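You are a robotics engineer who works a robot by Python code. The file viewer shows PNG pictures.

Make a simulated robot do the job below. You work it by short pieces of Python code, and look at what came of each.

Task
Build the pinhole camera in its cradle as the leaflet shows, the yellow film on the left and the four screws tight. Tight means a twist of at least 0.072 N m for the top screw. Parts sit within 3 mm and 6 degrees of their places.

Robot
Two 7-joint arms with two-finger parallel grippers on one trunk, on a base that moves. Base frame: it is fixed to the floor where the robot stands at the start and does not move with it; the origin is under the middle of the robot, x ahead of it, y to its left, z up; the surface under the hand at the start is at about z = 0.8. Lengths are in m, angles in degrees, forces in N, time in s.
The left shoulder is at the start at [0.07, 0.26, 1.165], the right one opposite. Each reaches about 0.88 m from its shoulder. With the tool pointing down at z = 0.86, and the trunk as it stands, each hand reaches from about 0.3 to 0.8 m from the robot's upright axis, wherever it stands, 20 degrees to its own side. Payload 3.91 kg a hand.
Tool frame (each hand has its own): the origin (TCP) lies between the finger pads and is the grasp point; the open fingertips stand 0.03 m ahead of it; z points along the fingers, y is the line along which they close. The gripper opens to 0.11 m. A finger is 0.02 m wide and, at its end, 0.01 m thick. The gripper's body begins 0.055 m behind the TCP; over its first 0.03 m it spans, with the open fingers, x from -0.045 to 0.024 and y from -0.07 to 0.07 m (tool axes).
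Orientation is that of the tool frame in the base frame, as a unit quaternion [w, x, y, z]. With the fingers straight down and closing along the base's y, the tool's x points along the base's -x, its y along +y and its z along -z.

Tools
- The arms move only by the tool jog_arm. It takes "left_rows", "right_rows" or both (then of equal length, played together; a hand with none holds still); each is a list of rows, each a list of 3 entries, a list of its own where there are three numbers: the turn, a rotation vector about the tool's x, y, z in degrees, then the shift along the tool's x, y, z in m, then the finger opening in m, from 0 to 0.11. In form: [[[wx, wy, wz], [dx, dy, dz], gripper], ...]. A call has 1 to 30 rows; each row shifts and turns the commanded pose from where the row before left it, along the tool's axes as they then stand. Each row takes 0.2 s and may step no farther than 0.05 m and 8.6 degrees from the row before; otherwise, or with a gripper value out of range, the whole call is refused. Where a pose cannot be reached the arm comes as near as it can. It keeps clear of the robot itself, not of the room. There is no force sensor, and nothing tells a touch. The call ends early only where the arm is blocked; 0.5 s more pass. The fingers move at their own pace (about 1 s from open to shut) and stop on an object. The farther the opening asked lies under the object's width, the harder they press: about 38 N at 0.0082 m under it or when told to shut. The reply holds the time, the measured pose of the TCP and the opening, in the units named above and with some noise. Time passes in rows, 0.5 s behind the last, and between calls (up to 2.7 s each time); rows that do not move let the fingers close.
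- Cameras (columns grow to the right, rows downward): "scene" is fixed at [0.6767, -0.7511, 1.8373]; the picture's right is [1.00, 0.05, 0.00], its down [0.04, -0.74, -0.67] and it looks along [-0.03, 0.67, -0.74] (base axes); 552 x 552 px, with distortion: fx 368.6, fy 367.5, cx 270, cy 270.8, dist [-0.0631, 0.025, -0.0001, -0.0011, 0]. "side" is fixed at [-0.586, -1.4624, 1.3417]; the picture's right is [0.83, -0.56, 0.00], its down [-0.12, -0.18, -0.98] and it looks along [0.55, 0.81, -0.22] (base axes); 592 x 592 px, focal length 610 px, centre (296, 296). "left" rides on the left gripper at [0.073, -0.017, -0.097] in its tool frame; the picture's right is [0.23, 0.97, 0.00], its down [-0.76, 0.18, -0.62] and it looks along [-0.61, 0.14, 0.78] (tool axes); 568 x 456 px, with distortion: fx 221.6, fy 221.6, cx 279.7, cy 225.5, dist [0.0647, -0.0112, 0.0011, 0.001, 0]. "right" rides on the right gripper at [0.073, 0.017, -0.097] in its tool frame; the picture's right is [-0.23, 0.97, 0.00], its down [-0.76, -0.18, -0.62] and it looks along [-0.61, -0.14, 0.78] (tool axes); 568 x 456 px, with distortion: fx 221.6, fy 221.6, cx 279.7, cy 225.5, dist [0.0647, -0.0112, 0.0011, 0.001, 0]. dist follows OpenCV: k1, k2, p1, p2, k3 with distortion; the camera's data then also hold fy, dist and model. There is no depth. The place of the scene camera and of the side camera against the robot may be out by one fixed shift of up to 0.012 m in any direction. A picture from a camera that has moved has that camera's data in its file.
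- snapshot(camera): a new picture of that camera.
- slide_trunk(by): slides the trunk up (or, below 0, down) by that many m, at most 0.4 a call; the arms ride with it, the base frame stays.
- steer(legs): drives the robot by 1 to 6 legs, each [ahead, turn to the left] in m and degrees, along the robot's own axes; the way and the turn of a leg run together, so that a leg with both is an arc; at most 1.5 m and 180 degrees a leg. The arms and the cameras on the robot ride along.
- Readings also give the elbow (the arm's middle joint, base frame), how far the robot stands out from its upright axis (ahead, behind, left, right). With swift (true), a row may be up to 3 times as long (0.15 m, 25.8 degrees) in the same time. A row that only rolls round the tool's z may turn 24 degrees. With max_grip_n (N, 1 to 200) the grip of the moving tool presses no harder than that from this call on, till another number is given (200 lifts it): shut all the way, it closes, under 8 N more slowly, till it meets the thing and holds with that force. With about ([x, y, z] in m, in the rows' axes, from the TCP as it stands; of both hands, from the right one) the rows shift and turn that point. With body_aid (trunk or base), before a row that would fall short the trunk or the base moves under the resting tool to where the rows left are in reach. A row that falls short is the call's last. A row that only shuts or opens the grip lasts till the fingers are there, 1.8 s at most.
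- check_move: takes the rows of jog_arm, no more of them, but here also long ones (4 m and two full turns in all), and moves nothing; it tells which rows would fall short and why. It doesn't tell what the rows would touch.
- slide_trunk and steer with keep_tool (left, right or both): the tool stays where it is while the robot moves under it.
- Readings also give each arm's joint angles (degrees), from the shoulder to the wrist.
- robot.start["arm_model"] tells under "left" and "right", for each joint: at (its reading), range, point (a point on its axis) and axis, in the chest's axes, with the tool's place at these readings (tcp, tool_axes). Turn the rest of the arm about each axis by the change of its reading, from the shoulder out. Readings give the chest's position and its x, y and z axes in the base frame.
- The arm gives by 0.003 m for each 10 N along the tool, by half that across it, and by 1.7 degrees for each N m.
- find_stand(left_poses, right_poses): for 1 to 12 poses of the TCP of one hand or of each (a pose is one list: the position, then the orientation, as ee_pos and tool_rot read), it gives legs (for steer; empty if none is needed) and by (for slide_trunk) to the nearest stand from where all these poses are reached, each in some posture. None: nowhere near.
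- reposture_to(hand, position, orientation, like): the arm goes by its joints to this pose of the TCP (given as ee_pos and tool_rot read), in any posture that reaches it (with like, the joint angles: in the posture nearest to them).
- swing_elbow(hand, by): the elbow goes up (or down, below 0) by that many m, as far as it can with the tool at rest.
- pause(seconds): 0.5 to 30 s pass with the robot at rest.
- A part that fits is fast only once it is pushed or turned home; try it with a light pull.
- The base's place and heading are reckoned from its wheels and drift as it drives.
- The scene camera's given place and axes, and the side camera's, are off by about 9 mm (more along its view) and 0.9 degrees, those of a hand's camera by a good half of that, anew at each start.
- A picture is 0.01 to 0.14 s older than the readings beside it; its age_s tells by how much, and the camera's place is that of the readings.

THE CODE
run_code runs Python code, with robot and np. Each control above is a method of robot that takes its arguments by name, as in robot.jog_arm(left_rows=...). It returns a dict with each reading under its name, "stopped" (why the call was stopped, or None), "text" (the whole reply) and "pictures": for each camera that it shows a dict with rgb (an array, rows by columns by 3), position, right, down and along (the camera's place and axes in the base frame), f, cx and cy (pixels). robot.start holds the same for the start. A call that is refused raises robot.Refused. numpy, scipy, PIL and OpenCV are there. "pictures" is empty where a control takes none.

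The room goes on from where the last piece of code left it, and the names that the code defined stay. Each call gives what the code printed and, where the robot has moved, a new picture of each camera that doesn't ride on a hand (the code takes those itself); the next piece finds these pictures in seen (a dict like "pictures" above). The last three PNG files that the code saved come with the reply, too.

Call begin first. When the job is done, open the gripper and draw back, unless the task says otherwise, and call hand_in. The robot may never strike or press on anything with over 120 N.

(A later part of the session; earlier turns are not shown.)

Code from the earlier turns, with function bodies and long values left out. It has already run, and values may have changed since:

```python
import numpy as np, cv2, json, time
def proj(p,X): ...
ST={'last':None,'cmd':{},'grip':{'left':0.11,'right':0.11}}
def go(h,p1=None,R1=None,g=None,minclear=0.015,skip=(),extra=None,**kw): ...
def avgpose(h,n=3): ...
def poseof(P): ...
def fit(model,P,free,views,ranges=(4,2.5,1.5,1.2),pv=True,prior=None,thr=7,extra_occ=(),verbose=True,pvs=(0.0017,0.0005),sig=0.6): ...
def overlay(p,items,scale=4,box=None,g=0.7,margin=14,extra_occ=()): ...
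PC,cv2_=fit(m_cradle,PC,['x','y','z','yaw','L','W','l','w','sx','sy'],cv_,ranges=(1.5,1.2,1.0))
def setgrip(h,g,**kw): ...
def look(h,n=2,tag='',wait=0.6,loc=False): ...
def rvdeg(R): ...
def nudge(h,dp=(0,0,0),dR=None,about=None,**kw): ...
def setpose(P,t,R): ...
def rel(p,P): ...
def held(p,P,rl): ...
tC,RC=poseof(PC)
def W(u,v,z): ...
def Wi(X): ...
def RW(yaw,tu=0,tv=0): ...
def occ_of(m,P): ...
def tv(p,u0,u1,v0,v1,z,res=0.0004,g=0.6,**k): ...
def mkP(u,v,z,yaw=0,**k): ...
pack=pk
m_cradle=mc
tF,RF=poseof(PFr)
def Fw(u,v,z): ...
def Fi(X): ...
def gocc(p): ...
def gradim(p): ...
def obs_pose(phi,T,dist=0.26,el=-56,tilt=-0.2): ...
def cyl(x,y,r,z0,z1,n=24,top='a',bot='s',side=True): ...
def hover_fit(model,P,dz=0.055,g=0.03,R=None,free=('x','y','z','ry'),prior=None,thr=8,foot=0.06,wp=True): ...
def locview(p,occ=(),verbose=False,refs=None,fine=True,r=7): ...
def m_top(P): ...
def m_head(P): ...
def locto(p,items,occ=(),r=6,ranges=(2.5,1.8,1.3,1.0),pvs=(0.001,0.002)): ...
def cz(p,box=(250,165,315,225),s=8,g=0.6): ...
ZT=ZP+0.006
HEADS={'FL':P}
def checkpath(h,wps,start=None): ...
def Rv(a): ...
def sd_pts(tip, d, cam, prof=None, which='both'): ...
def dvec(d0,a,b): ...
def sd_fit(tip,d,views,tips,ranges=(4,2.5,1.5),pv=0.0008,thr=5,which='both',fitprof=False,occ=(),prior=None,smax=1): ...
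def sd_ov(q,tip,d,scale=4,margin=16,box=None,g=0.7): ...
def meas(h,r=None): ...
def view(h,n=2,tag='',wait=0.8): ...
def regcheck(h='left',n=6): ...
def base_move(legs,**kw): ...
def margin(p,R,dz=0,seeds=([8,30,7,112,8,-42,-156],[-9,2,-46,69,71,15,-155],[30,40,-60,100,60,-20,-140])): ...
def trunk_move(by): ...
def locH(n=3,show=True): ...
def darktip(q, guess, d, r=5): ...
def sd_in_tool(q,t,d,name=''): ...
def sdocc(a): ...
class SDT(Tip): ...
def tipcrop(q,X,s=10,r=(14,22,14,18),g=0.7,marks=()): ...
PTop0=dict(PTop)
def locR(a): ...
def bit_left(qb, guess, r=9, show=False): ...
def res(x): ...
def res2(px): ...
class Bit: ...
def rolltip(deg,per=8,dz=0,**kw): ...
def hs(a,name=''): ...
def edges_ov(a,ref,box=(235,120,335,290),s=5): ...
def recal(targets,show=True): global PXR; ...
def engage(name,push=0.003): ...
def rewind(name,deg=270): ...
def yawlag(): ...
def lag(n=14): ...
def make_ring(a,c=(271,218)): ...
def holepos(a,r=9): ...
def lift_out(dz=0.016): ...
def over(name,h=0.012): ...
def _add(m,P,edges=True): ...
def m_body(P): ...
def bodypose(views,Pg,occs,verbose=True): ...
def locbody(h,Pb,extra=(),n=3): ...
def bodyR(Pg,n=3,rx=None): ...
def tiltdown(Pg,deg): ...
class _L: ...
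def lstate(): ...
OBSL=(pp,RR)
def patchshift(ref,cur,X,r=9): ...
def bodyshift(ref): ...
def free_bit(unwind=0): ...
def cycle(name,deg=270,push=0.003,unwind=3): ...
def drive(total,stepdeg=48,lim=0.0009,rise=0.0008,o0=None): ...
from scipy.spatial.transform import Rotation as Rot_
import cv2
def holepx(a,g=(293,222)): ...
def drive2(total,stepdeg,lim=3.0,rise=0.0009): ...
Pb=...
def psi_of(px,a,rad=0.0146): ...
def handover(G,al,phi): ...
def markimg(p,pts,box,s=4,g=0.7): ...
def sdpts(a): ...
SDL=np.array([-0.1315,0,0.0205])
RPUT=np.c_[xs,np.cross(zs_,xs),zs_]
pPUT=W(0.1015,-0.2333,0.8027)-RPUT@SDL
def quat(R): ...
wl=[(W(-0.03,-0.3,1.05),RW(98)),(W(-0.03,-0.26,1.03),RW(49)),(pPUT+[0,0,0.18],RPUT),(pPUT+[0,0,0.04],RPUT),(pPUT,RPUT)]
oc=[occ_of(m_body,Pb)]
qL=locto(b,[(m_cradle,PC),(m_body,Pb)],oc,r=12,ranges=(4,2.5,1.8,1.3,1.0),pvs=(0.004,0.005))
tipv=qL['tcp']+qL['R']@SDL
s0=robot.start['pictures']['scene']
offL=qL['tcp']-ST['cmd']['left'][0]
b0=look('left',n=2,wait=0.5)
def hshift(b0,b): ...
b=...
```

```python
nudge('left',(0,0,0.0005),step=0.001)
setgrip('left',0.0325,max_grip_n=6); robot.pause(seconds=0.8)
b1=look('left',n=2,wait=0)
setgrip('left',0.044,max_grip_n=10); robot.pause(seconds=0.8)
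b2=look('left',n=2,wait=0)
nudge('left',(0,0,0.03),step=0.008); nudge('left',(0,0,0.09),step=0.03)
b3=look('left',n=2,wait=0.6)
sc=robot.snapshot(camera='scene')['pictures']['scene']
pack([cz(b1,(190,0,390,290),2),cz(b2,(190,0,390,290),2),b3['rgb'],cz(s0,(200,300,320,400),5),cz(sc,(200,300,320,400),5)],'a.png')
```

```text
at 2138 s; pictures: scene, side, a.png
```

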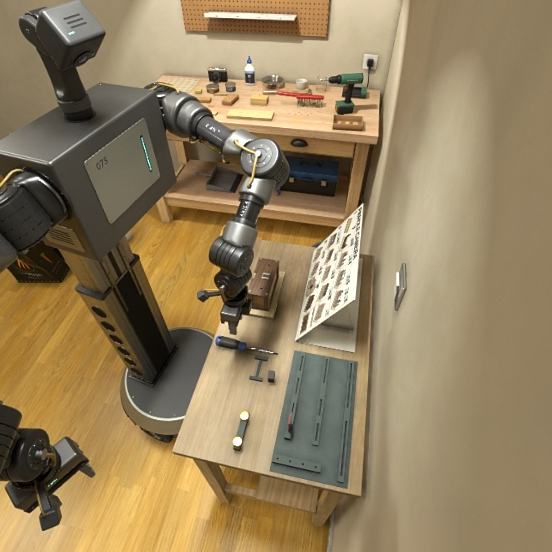

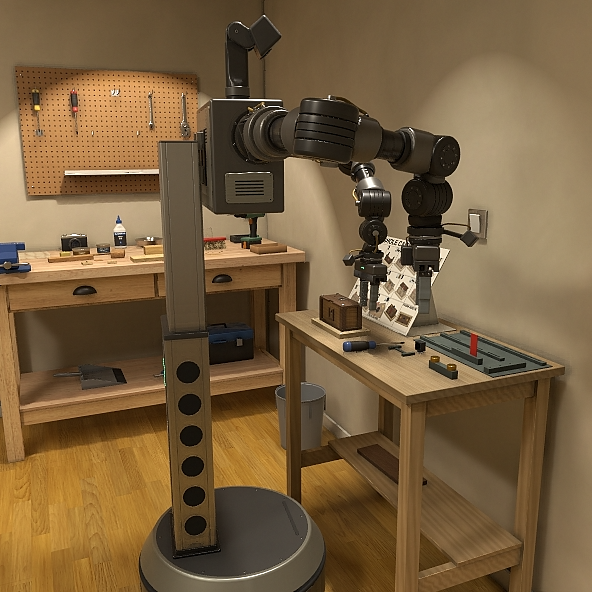

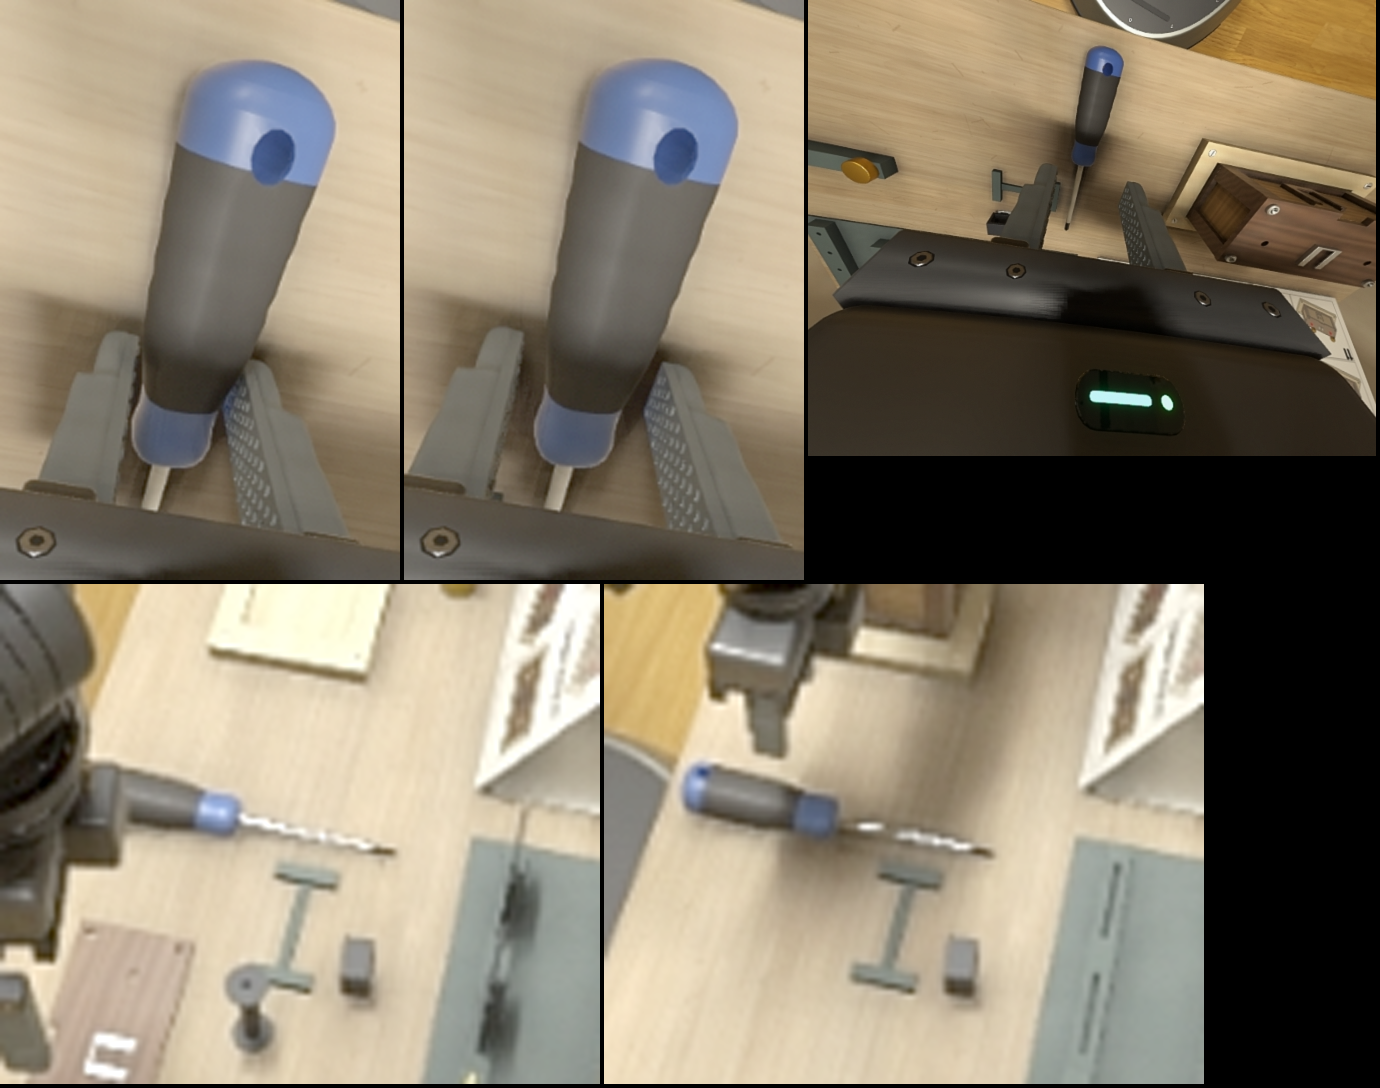

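```python
go('left',W(-0.03,-0.23,1.06),RW(40),g=0.1,max_grip_n=30)
base_move([[0.0,29.7]])
print(Wi(ST['cmd']['left'][0]),Wi(ST['cmd']['right'][0]))
pl,Rl=ST['cmd']['left']; print(RC.T@Rl, ST['last']['left_joint angles'])
wl=[(W(-0.03,0.08,1.06),RW(110)),obs_pose(52,Fw(0,0.04,0.93),0.28,-50),obs_pose(60,Fw(0,0.0,0.895),0.25,-75)]
print(checkpath('left',wl))
for p,R in wl: print(Wi(p).round(3),(RC.T@R).round(2).tolist())
```

```text
left t 2139.8 pos [ 0.5363 -0.153   1.0583] err mm [-0.9  1.6 -1.7] rot err [-0.03  0.11  0.1 ] open 0.0997 J [94.1, -10.7, -110.7, 97.7, -68.2, 1.1, -112.9] stop None
None [0.1734, 0.0299, 10.5]
[-0.0214 -0.0189  1.0614] [ 0.083  -0.5371  1.0794]
[[-0.3455 -0.9384 -0.0002]
 [-0.9384  0.3455 -0.0028]
 [ 0.0027 -0.0007 -1.    ]] [94.1, -10.7, -110.7, 97.7, -68.1, 1.2, -113.1]
every row is in reach
[-0.03  0.08  1.06] [[0.34, -0.94, 0.0], [-0.94, -0.34, 0.0], [0.0, 0.0, -1.0]]
[-0.12   0.126  1.03 ] [[0.51, -0.62, 0.6], [-0.4, -0.79, -0.47], [0.77, -0.0, -0.64]]
[-0.133  0.069  0.91 ] [[0.22, -0.5, 0.84], [-0.13, -0.87, -0.48], [0.97, -0.0, -0.26]]
at 2148 s; pictures: scene, side
```

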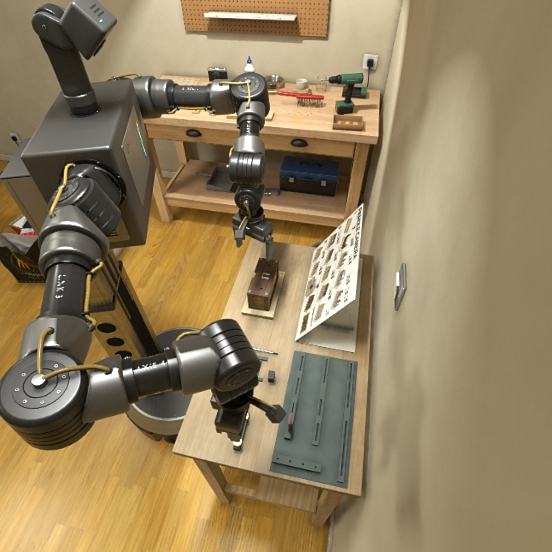

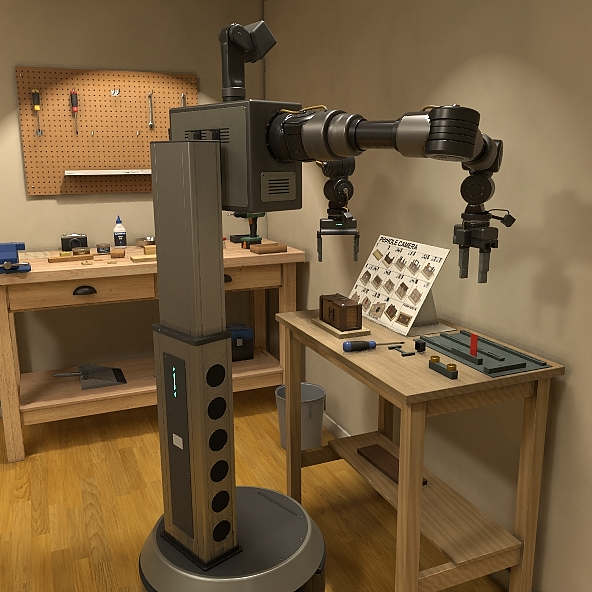

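```python
trunk_move(-0.055)
CAML=np.array([0.073,-0.017,-0.097]); ims=[]
Rq=RW(110)
for v in (-0.0542,0.0542):
    p=Fw(0.0062,v,1.055)-Rq@CAML
    go('left',p,Rq,quiet=True)
    b=look('left',n=3,wait=0.6); q=locto(b,[(m_top,PTop0)],[occ_of(m_head,P) for P in HEADS.values()],r=10,ranges=(3,2,1.5,1.2,1.0),pvs=(0.002,0.005))
    e=Fi(q['position'])-[0.0062,v,1.055]; print('cam err',(e*1000).round(1),q['score'])
    nudge('left',-RF@(e*[1,1,0]),step=0.004)
    b=look('left',n=8,wait=0.6); q=locto(b,[(m_top,PTop0)],[occ_of(m_head,P) for P in HEADS.values()],r=10,ranges=(3,2,1.5,1.2,1.0),pvs=(0.002,0.005))
    print(Fi(q['position']).round(4))
    u=proj(q,Fw(0.0062,v,ZT)); im=cz(q,(int(u[0])-12,int(u[1])-12,int(u[0])+13,int(u[1])+13),20,0.45); ims+=[im,overlay(q,[(m_top,PTop0)],2)]
pack(ims,'a.png')
```

```text
None [0.1754, 0.0328, 1.3447]
cam err [-1.2  1.5  3.4] 0.7802726863241567
[ 0.0059 -0.0538  1.0581]
cam err [0.2 3.4 2.8] 0.4738079972166146
[0.0052 0.0541 1.0576]
at 2162 s; pictures: scene, side, a.png
```

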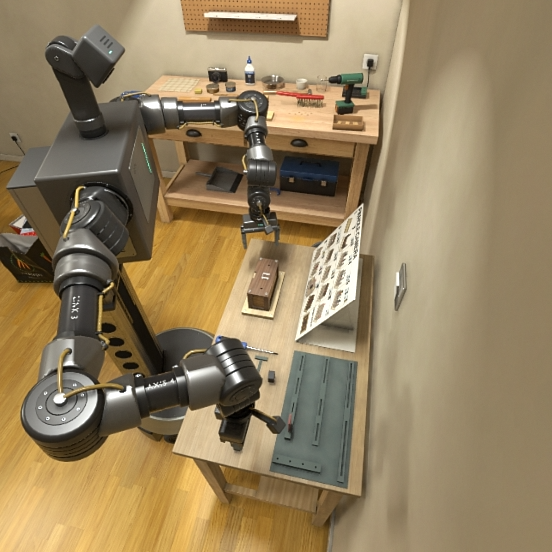

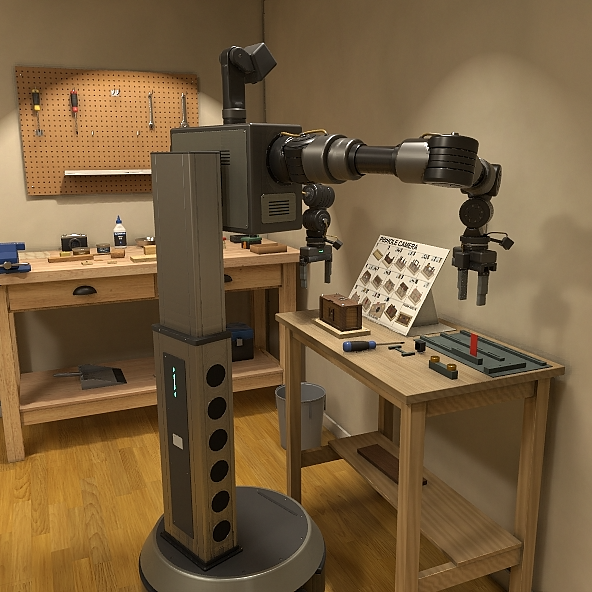

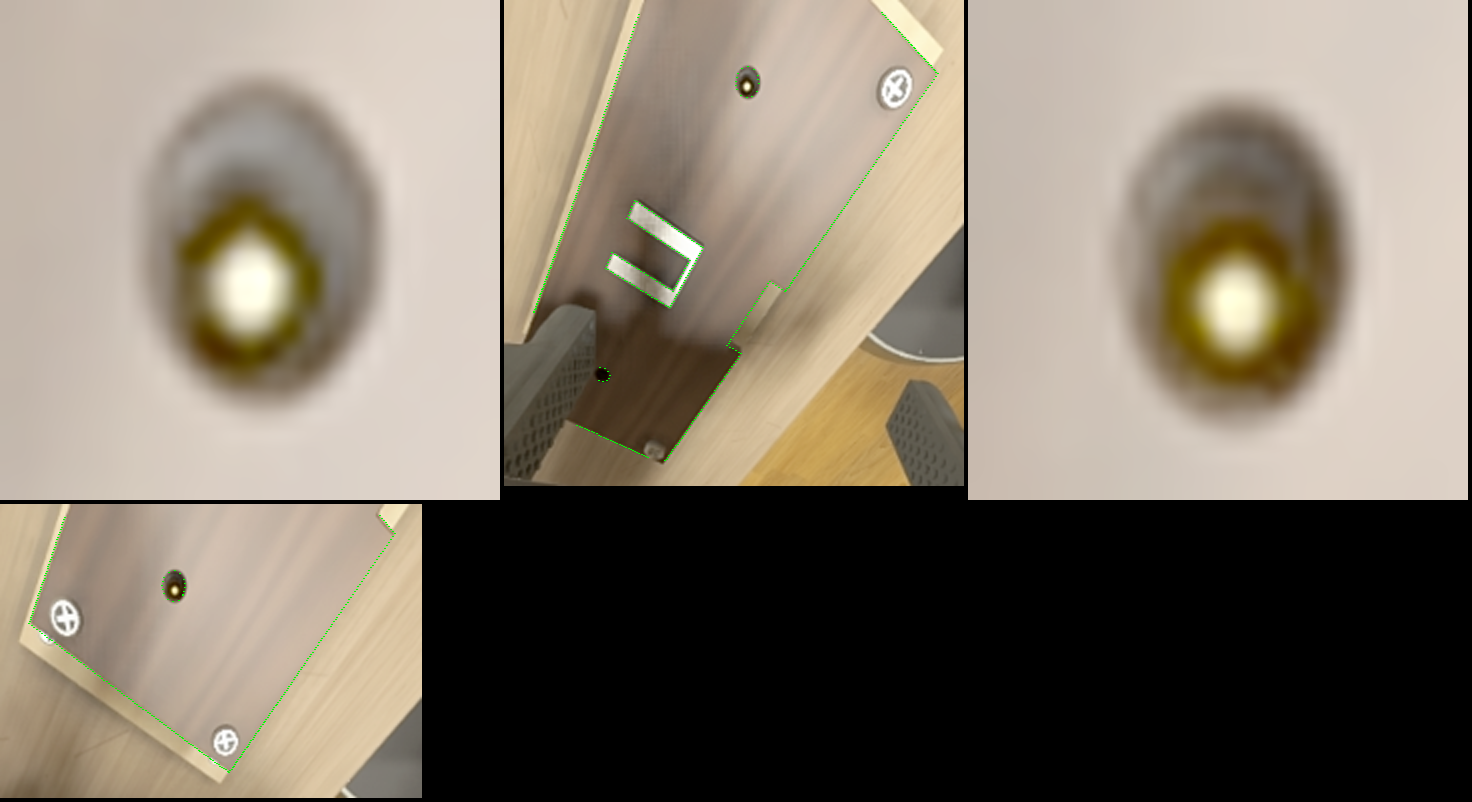

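```python
for w in [(W(-0.06,0.1,1.04),RW(120)),obs_pose(52,Fw(0,0.04,0.93),0.28,-50),obs_pose(60,Fw(0,0.0,0.895),0.26,-75)]: go('left',*w,quiet=True)
print(ST['last']['left_joint angles'])
c=checkpath('right',[(W(0.045,-0.48,1.0),RW(135)),(W(0.045,-0.48,0.93),RW(90))]); print(c)
go('right',W(0.045,-0.48,1.0),RW(135)); go('right',W(0.045,-0.45,0.92),RW(90),g=0.06)
a1=look('right',n=3,wait=0.6)
go('right',W(0.045,-0.45,0.93),RW(170)); a2=look('right',n=3,wait=0.6)
pack([a1['rgb'],a2['rgb'],tv(a1,-0.0,0.1,-0.57,-0.39,0.83,res=0.0002),tv(a2,-0.0,0.1,-0.57,-0.39,0.83,res=0.0002)],'a.png')
```

```text
[15.6, 43.6, -92.9, 118.9, 34.8, -11.5, -159.5]
every row is in reach
right t 2168.2 pos [ 0.5653 -0.4137  1.0042] err mm [-1.5  0.2  4.2] rot err [0.   0.   0.17] open 0.0597 J [100.9, 87.2, -119.1, 124.9, -74.5, -9.9, 11.9] stop None
right t 2169.9 pos [ 0.5714 -0.3845  0.9245] err mm [-0.7 -0.1  4.5] rot err [-0.15  0.18 -0.1 ] open 0.0597 J [85.5, 77.3, -122.5, 118.9, -57.3, -17.9, 57.5] stop None
right t 2173.0 pos [ 0.5716 -0.3859  0.9339] err mm [-0.5 -1.5  3.9] rot err [-0.11  0.02  0.03] open 0.0597 J [86.1, 78.0, -121.6, 119.6, -58.6, -17.4, -22.4] stop None
at 2174 s; pictures: scene, side, a.png
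```

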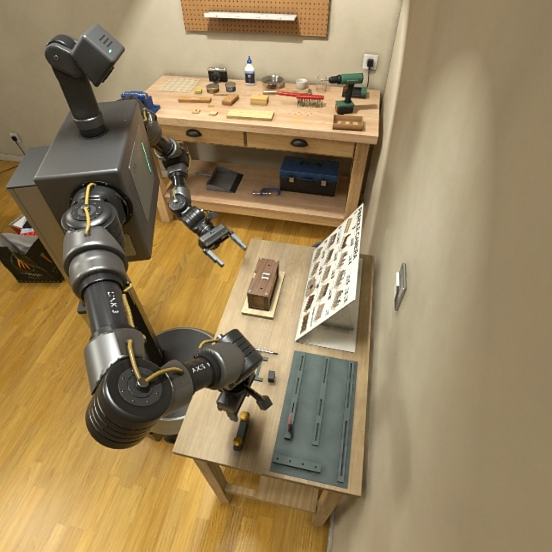

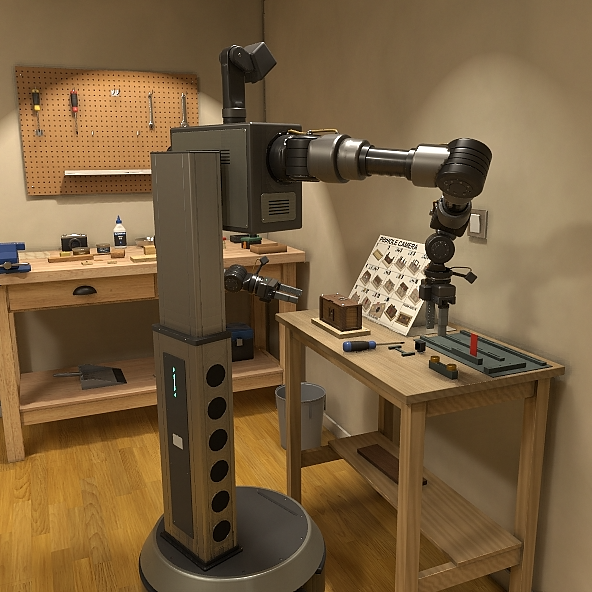

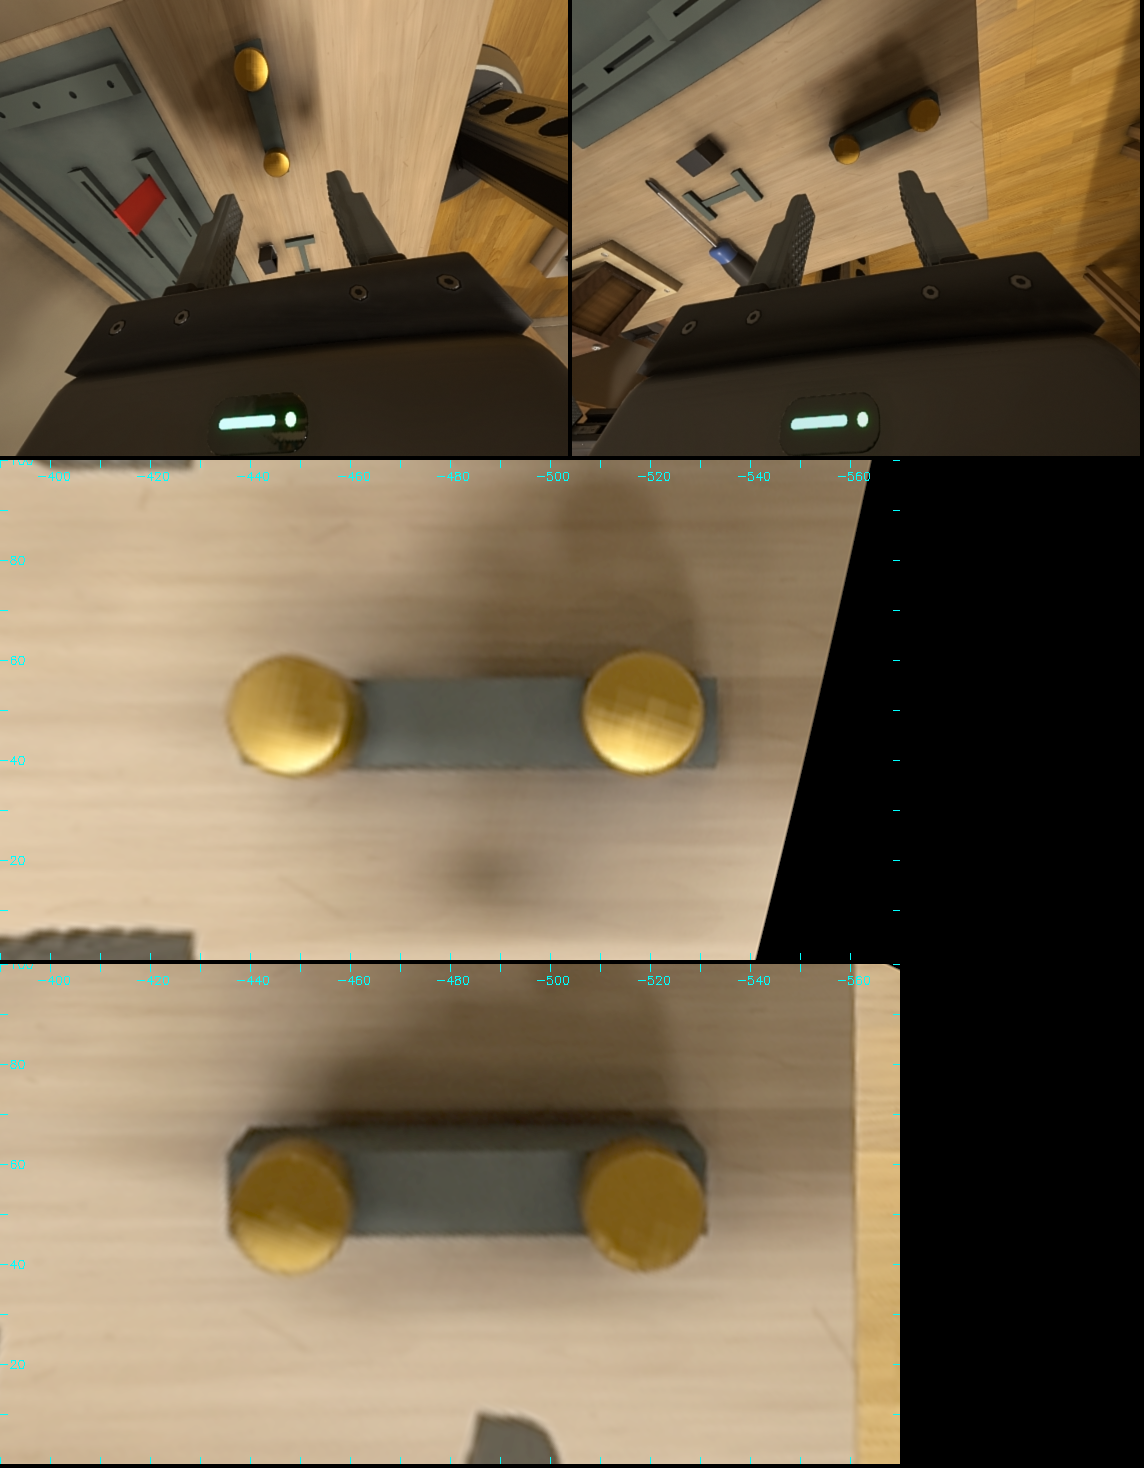

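```python
Rt=Rv(0)@RW(170) if False else Rot_.from_rotvec(RC[:,1]*np.radians(-25)).as_matrix()@RW(180)
print((RC.T@Rt).round(2))
pv3=W(-0.07,-0.48,0.89)
print(checkpath('right',[(W(-0.03,-0.48,0.95),RW(180)),(pv3,Rt)]))
Rt2=Rot_.from_rotvec(RC[:,0]*np.radians(35)).as_matrix()@RW(270); print((RC.T@Rt2).round(2))
Rt3=Rot_.from_rotvec(RC[:,0]*np.radians(35)).as_matrix()@RW(90); print((RC.T@Rt3).round(2))
print(checkpath('right',[(W(0.0,-0.55,0.95),RW(130)),(W(0.0,-0.6,0.89),Rt3)]))
```

```text
[[ 0.91 -0.    0.42]
 [-0.   -1.   -0.  ]
 [ 0.42 -0.   -0.91]]
every row is in reach
[[ 0.    1.    0.  ]
 [ 0.82 -0.    0.57]
 [ 0.57 -0.   -0.82]]
[[-0.   -1.    0.  ]
 [-0.82  0.    0.57]
 [-0.57  0.   -0.82]]
every row is in reach
at 2174 s; pictures: scene, side
```

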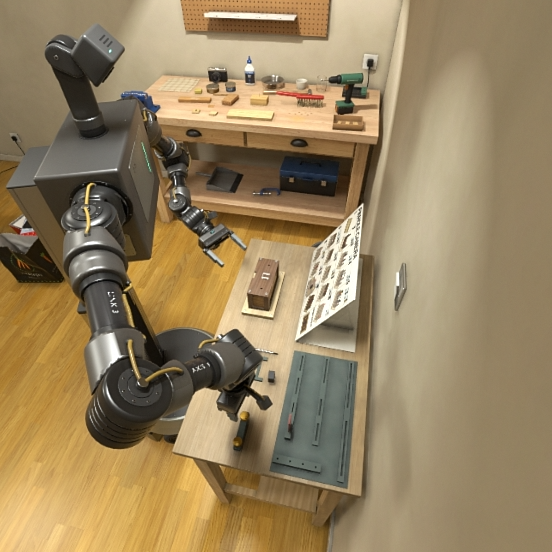

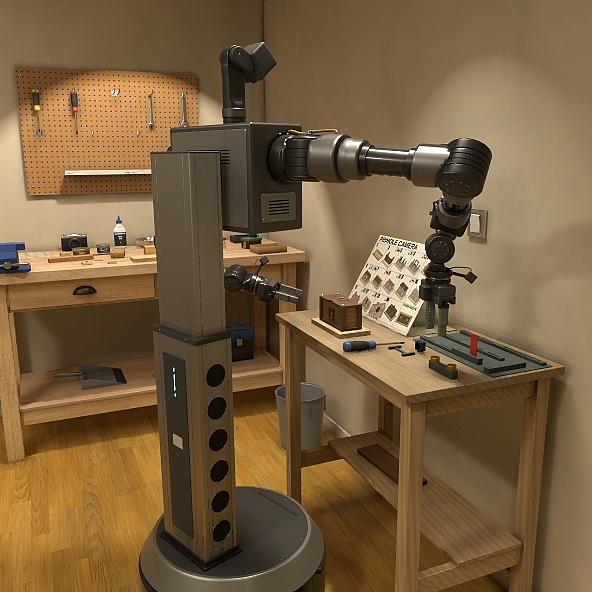

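```python
go('right',W(0.02,-0.55,0.96),RW(130),quiet=True); go('right',W(0.02,-0.6,0.895),Rt3,g=0.09)
a3=look('right',n=4,wait=0.6)
def m_disc(P): return cyl(0,0,P['r'],-P['t'],0,n=28)
K1=mkP(0.0495,-0.4475,0.83,r=0.012,t=0.008); K2=mkP(0.0498,-0.5187,0.83,r=0.012,t=0.008)
pack([a3['rgb'],overlay(a3,[(m_disc,K2)],8,margin=25),overlay(a3,[(m_disc,K1)],8,margin=25)],'a.png')
```

```text
right t 2176.9 pos [ 0.5208 -0.5294  0.8986] err mm [-0.1 -1.8  3.6] rot err [ 0.14  0.23 -0.02] open 0.0898 J [84.1, 92.4, -142.6, 82.4, -21.3, 40.6, 18.8] stop None
at 2178 s; pictures: scene, side, a.png
```

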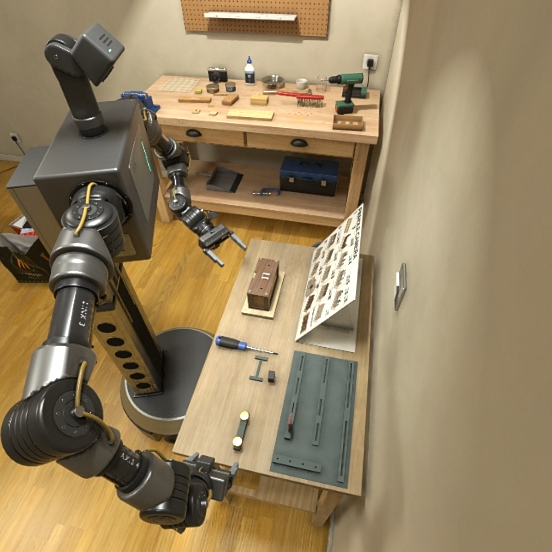

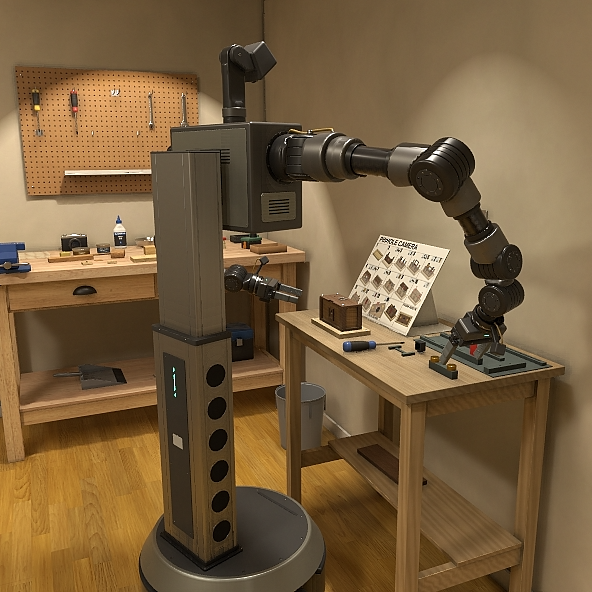

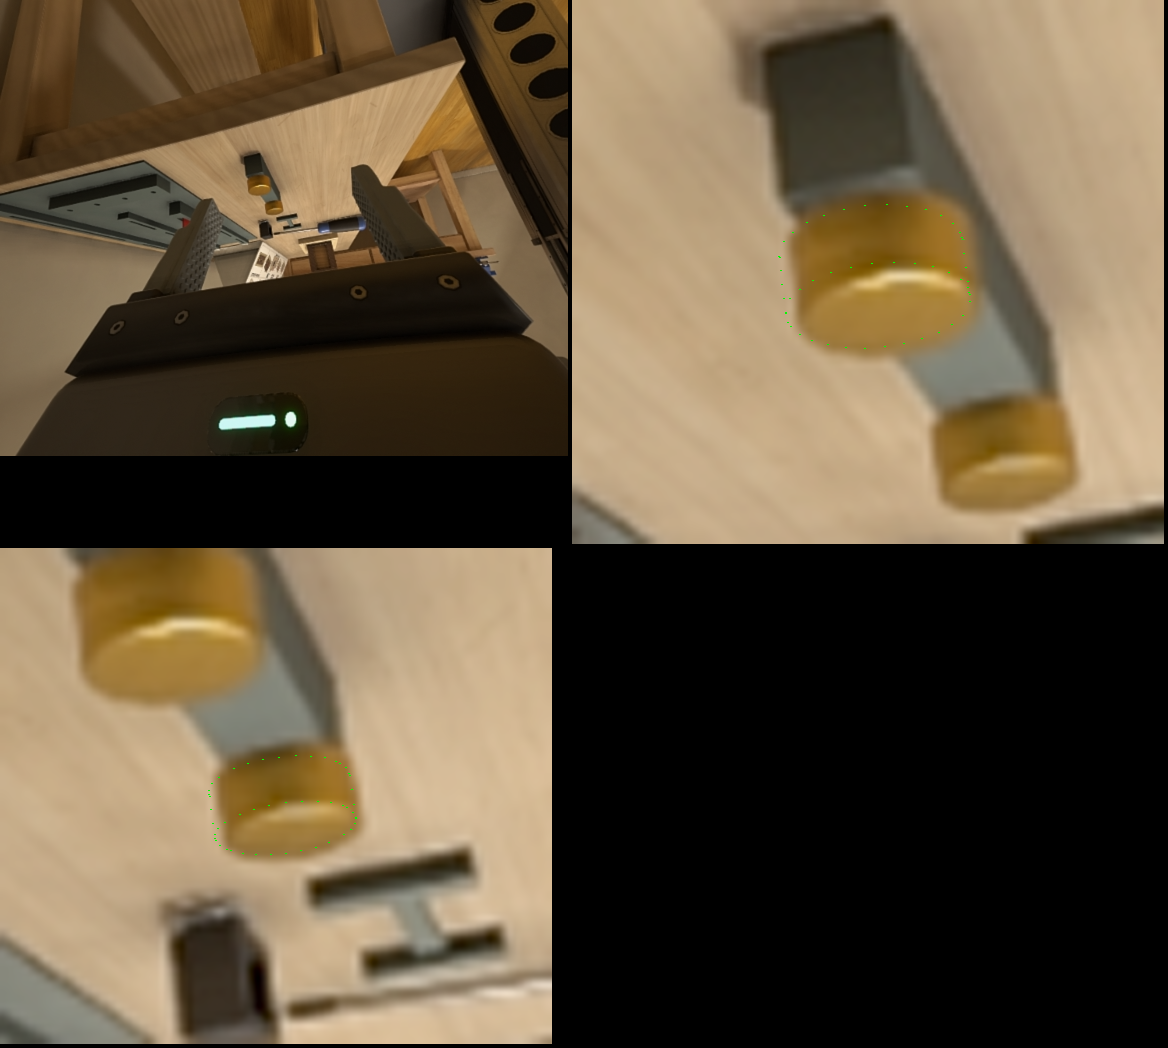

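```python
for p in (a1,a2,a3): gradim(p)
K2['t']=0.011; K1['t']=0.011
K2,o=fit(m_disc,K2,['x','y','z','r','t'],[a1,a2,a3],pv=True,thr=5,ranges=(3,2,1.5,1))
K1['r']=K2['r'];K1['t']=K2['t']
K1,o=fit(m_disc,K1,['x','y','z','r','t'],[a1,a2,a3],pv=True,thr=5,ranges=(3,2,1.5,1))
print(Wi(poseof(K1)[0]),Wi(poseof(K2)[0]))
go('right',W(0.02,-0.55,0.96),RW(100),quiet=True,g=0.04)
p,K1b,top,ft=hover_fit(m_disc,K1,dz=0.05,g=0.04,free=('x','y','z'),prior=dict(z=0.001),thr=5,foot=0.011,wp=False)
pack([overlay(p,[(m_disc,K1b)],8,margin=25),p['rgb']],'a.png')
```

```text
fit n [40, 42, 50] med px 0.209
  x=564.61(0.39)  y=-452.63(0.42)  z=830.93(0.68)  r=11.94(0.08)  t=11.33(0.35)
fit n [44, 43, 48] med px 0.267
  x=577.02(0.40)  y=-382.38(0.55)  z=830.38(0.80)  r=11.95(0.11)  t=11.28(0.40)
[ 0.0495 -0.4472  0.8304] [ 0.0497 -0.5185  0.8309]
fit n [45] med px 0.266
  x=577.30(0.25)  y=-383.34(0.41)  z=830.37(0.82)
top in tool [-2.3733 -1.885  54.2977] foot [-2.3926 -1.8825 65.2977]
at 2184 s; pictures: scene, side, a.png
```

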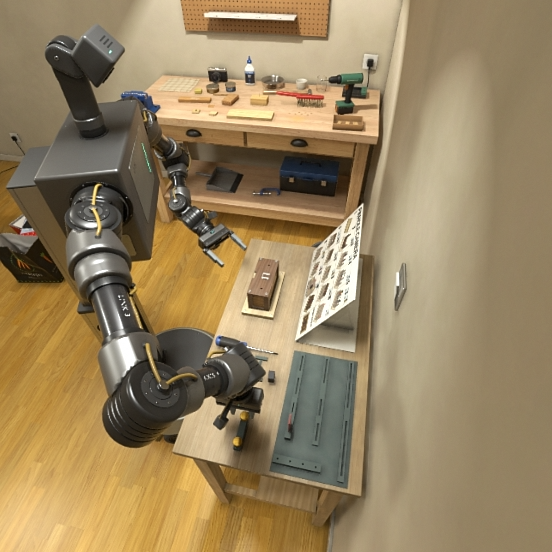

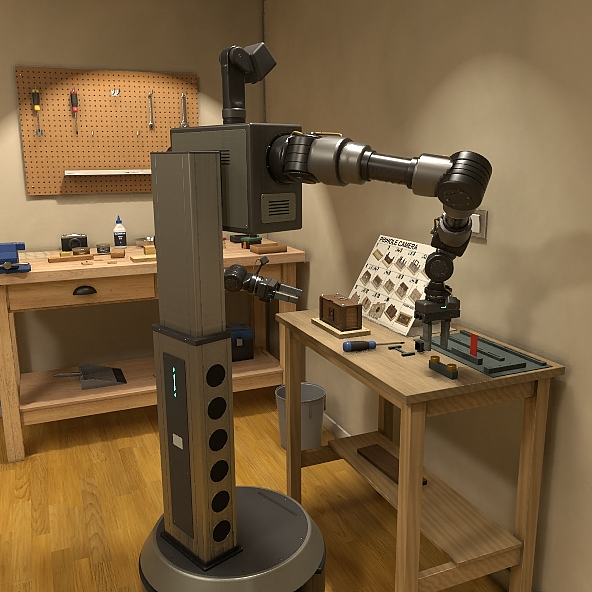

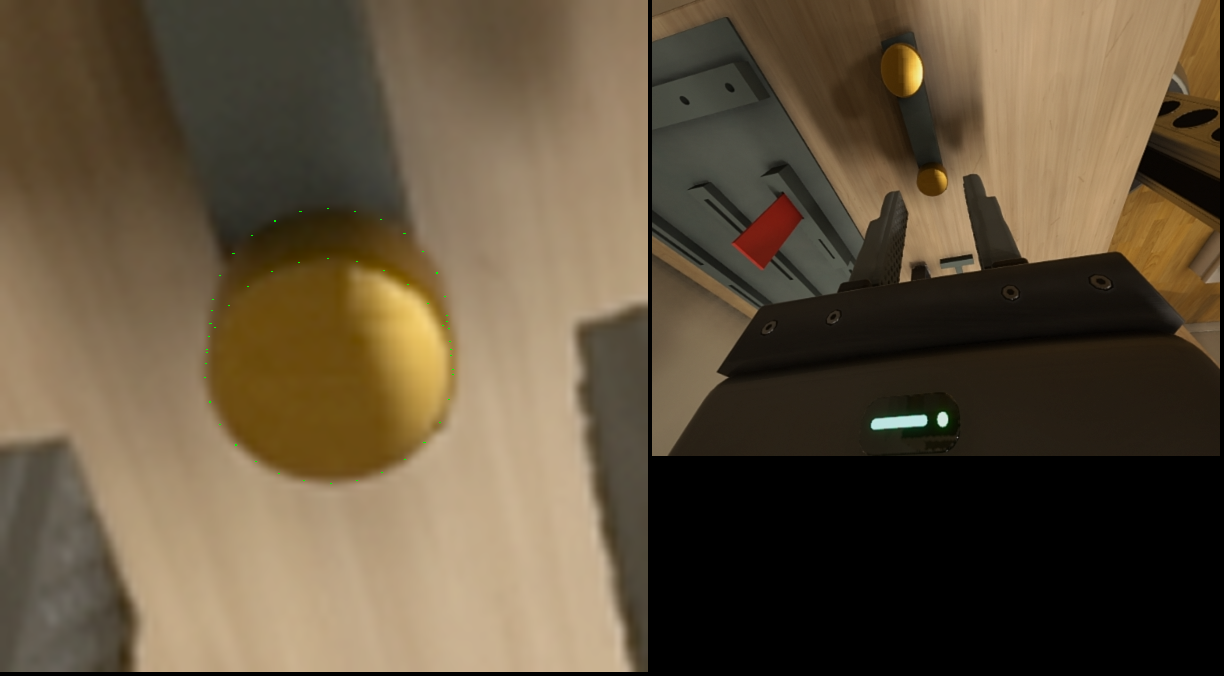

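```python
def pick_knob(K,p,top,ztop=0.0213):
    nudge('right',p['R']@np.array([top[0],top[1]+0.0002,0]),step=0.01); nudge('right',(0,0,-(top[2]-ztop-0.008)),step=0.01)
    for k in range(2):
        p=look('right',n=3); gradim(p)
        K,_=fit(m_disc,K,['x','y','z'],[p],pv=False,thr=5,ranges=(3,2,1.5,1),prior=dict(z=0.001),verbose=False); top=rel(p,K)[0]; print('top in tool',(top*1000).round(2))
        if k==0: nudge('right',p['R']@np.array([top[0],top[1]+0.0002,0])+[0,0,-(top[2]-ztop)],step=0.004)
    setgrip('right',0.028); o=setgrip('right',0.0,max_grip_n=20)
    a=look('right',n=3); gradim(a); K,_=fit(m_disc,K,['x','y','z'],[a],pv=False,thr=5,ranges=(2,1.5,1),prior=dict(z=0.001),verbose=False); rl=rel(a,K); print('open',o,'gripped',(rl[0]*1000).round(2))
    nudge('right',(0,0,0.024),step=0.004); nudge('right',(0,0,0.05),step=0.025)
    b=look('right',n=3); gradim(b); K2_=held(b,K,rl) if False else setpose(K,b['tcp']+b['R']@rl[0],b['R']@rl[1])
    K2_,_=fit(m_disc,K2_,['x','y','z'],[b],pv=False,thr=5,ranges=(2,1.5,1),prior=dict(z=0.001),verbose=False); rl2=rel(b,K2_); print('lifted',(rl2[0]*1000).round(2),b['open'])
    return K2_,rl2,[overlay(a,[(m_disc,K)],6,margin=25),overlay(b,[(m_disc,K2_)],6,margin=25),b['rgb']],b
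KA,rlA,ims,pA=pick_knob(K1b,p,top)
pack(ims,'a.png')
```

```text
top in tool [ 1.44  1.63 27.58]
top in tool [ 0.07 -0.65 19.76]
open 0.0224 gripped [-0.02 -0.03 19.3 ]
lifted [-0.28 -0.04 19.52] 0.0224
at 2193 s; pictures: scene, side, a.png
```

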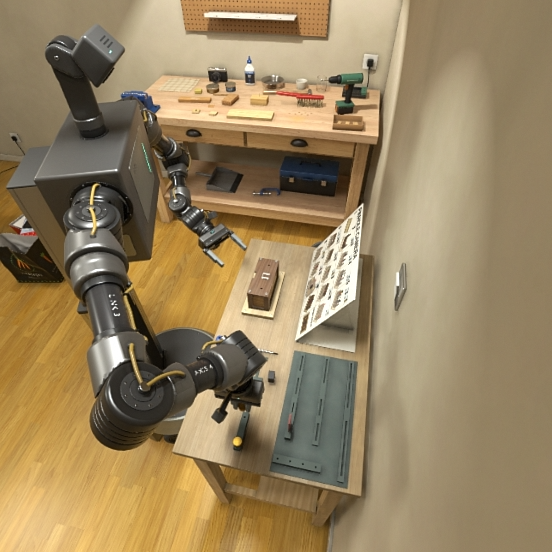

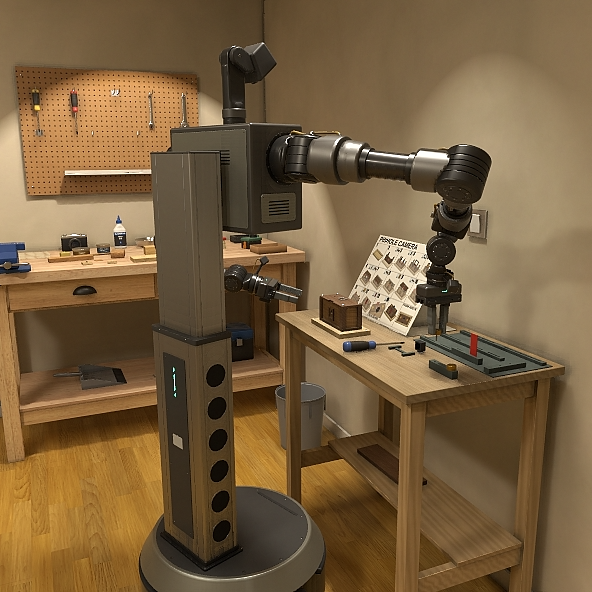

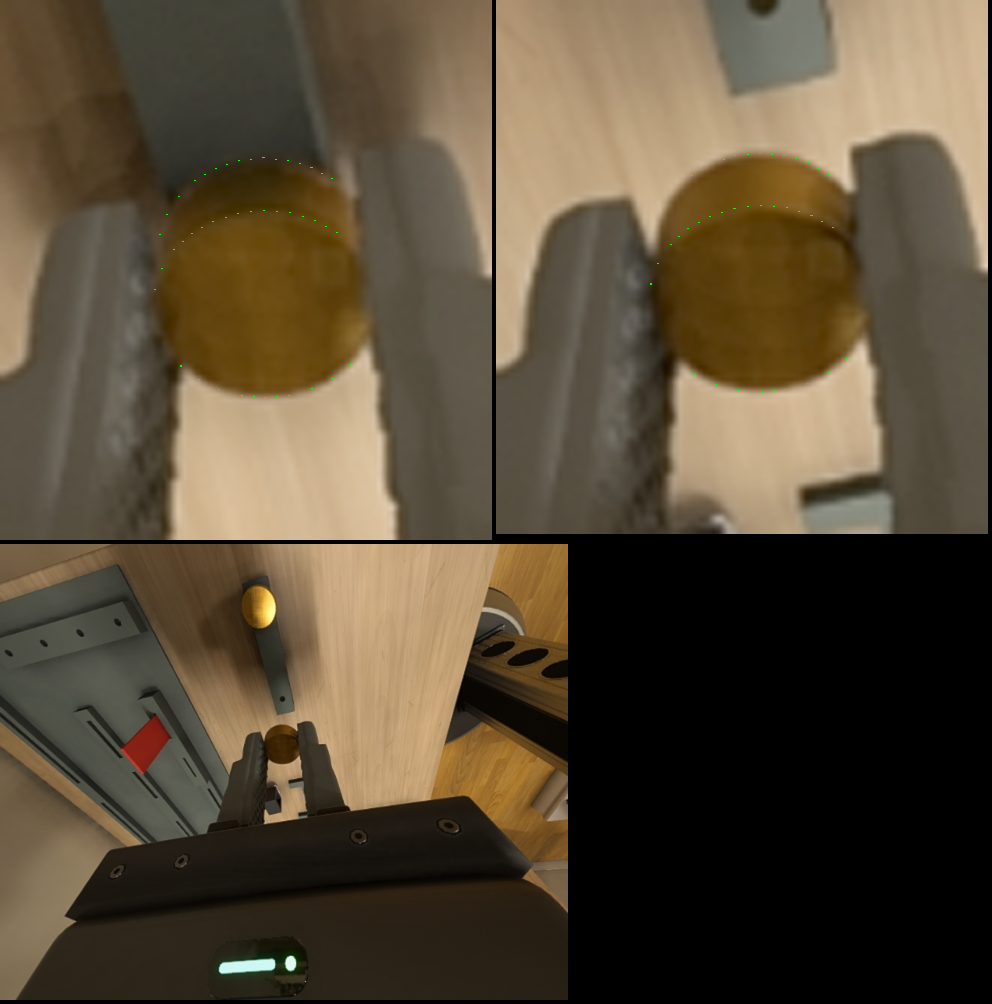

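```python
go('left',*obs_pose(56,Fw(0,0.04,0.895),0.25,-82),quiet=True); go('left',*OBSL,quiet=True)
Rg=RF@np.eye(3)
RK=RF@RC.T@RW(90)
go('right',W(0.06,-0.3,0.99),RK,quiet=True)
tgt=Fw(0.0062,0.0542,ZT+0.0113+0.030)-RK@rlA[0]
go('right',[tgt[0],tgt[1],0.99],RK,quiet=True); go('right',tgt,RK,step=0.015,skip=('frame',))
a=look('right',n=3); b=look('left',n=3,wait=0)
KA=setpose(KA,a['tcp']+a['R']@rlA[0],a['R']@rlA[1])
qa=locto(a,[(m_top,PTop0)],[occ_of(m_disc,KA)]+[occ_of(m_head,P) for P in HEADS.values()],r=10,ranges=(3,2,1.5,1.2,1.0),pvs=(0.003,0.005))
KA=setpose(KA,qa['tcp']+qa['R']@rlA[0],qa['R']@rlA[1])
qb=locview(b,[gocc(qa),occ_of(m_disc,KA)]+[occ_of(m_head,P) for P in HEADS.values()])
print(qa['score'],qb['score'],Fi(poseof(KA)[0]))
pack([overlay(qa,[(m_top,PTop0),(m_disc,KA)],3),overlay(qb,[(m_disc,KA)],8,margin=30),b['rgb']],'a.png')
```

```text
right t 2200.8 pos [0.6228 0.1177 0.9594] err mm [-0.3 -1.2  4. ] rot err [0.   0.   0.05] open 0.0224 J [88.5, -3.0, -113.5, 91.3, -66.6, -2.0, 114.8] stop None
0.6656369607379642 0.5421926269769508 [0.0078 0.052  0.9371]
at 2201 s; pictures: scene, side, a.png
```

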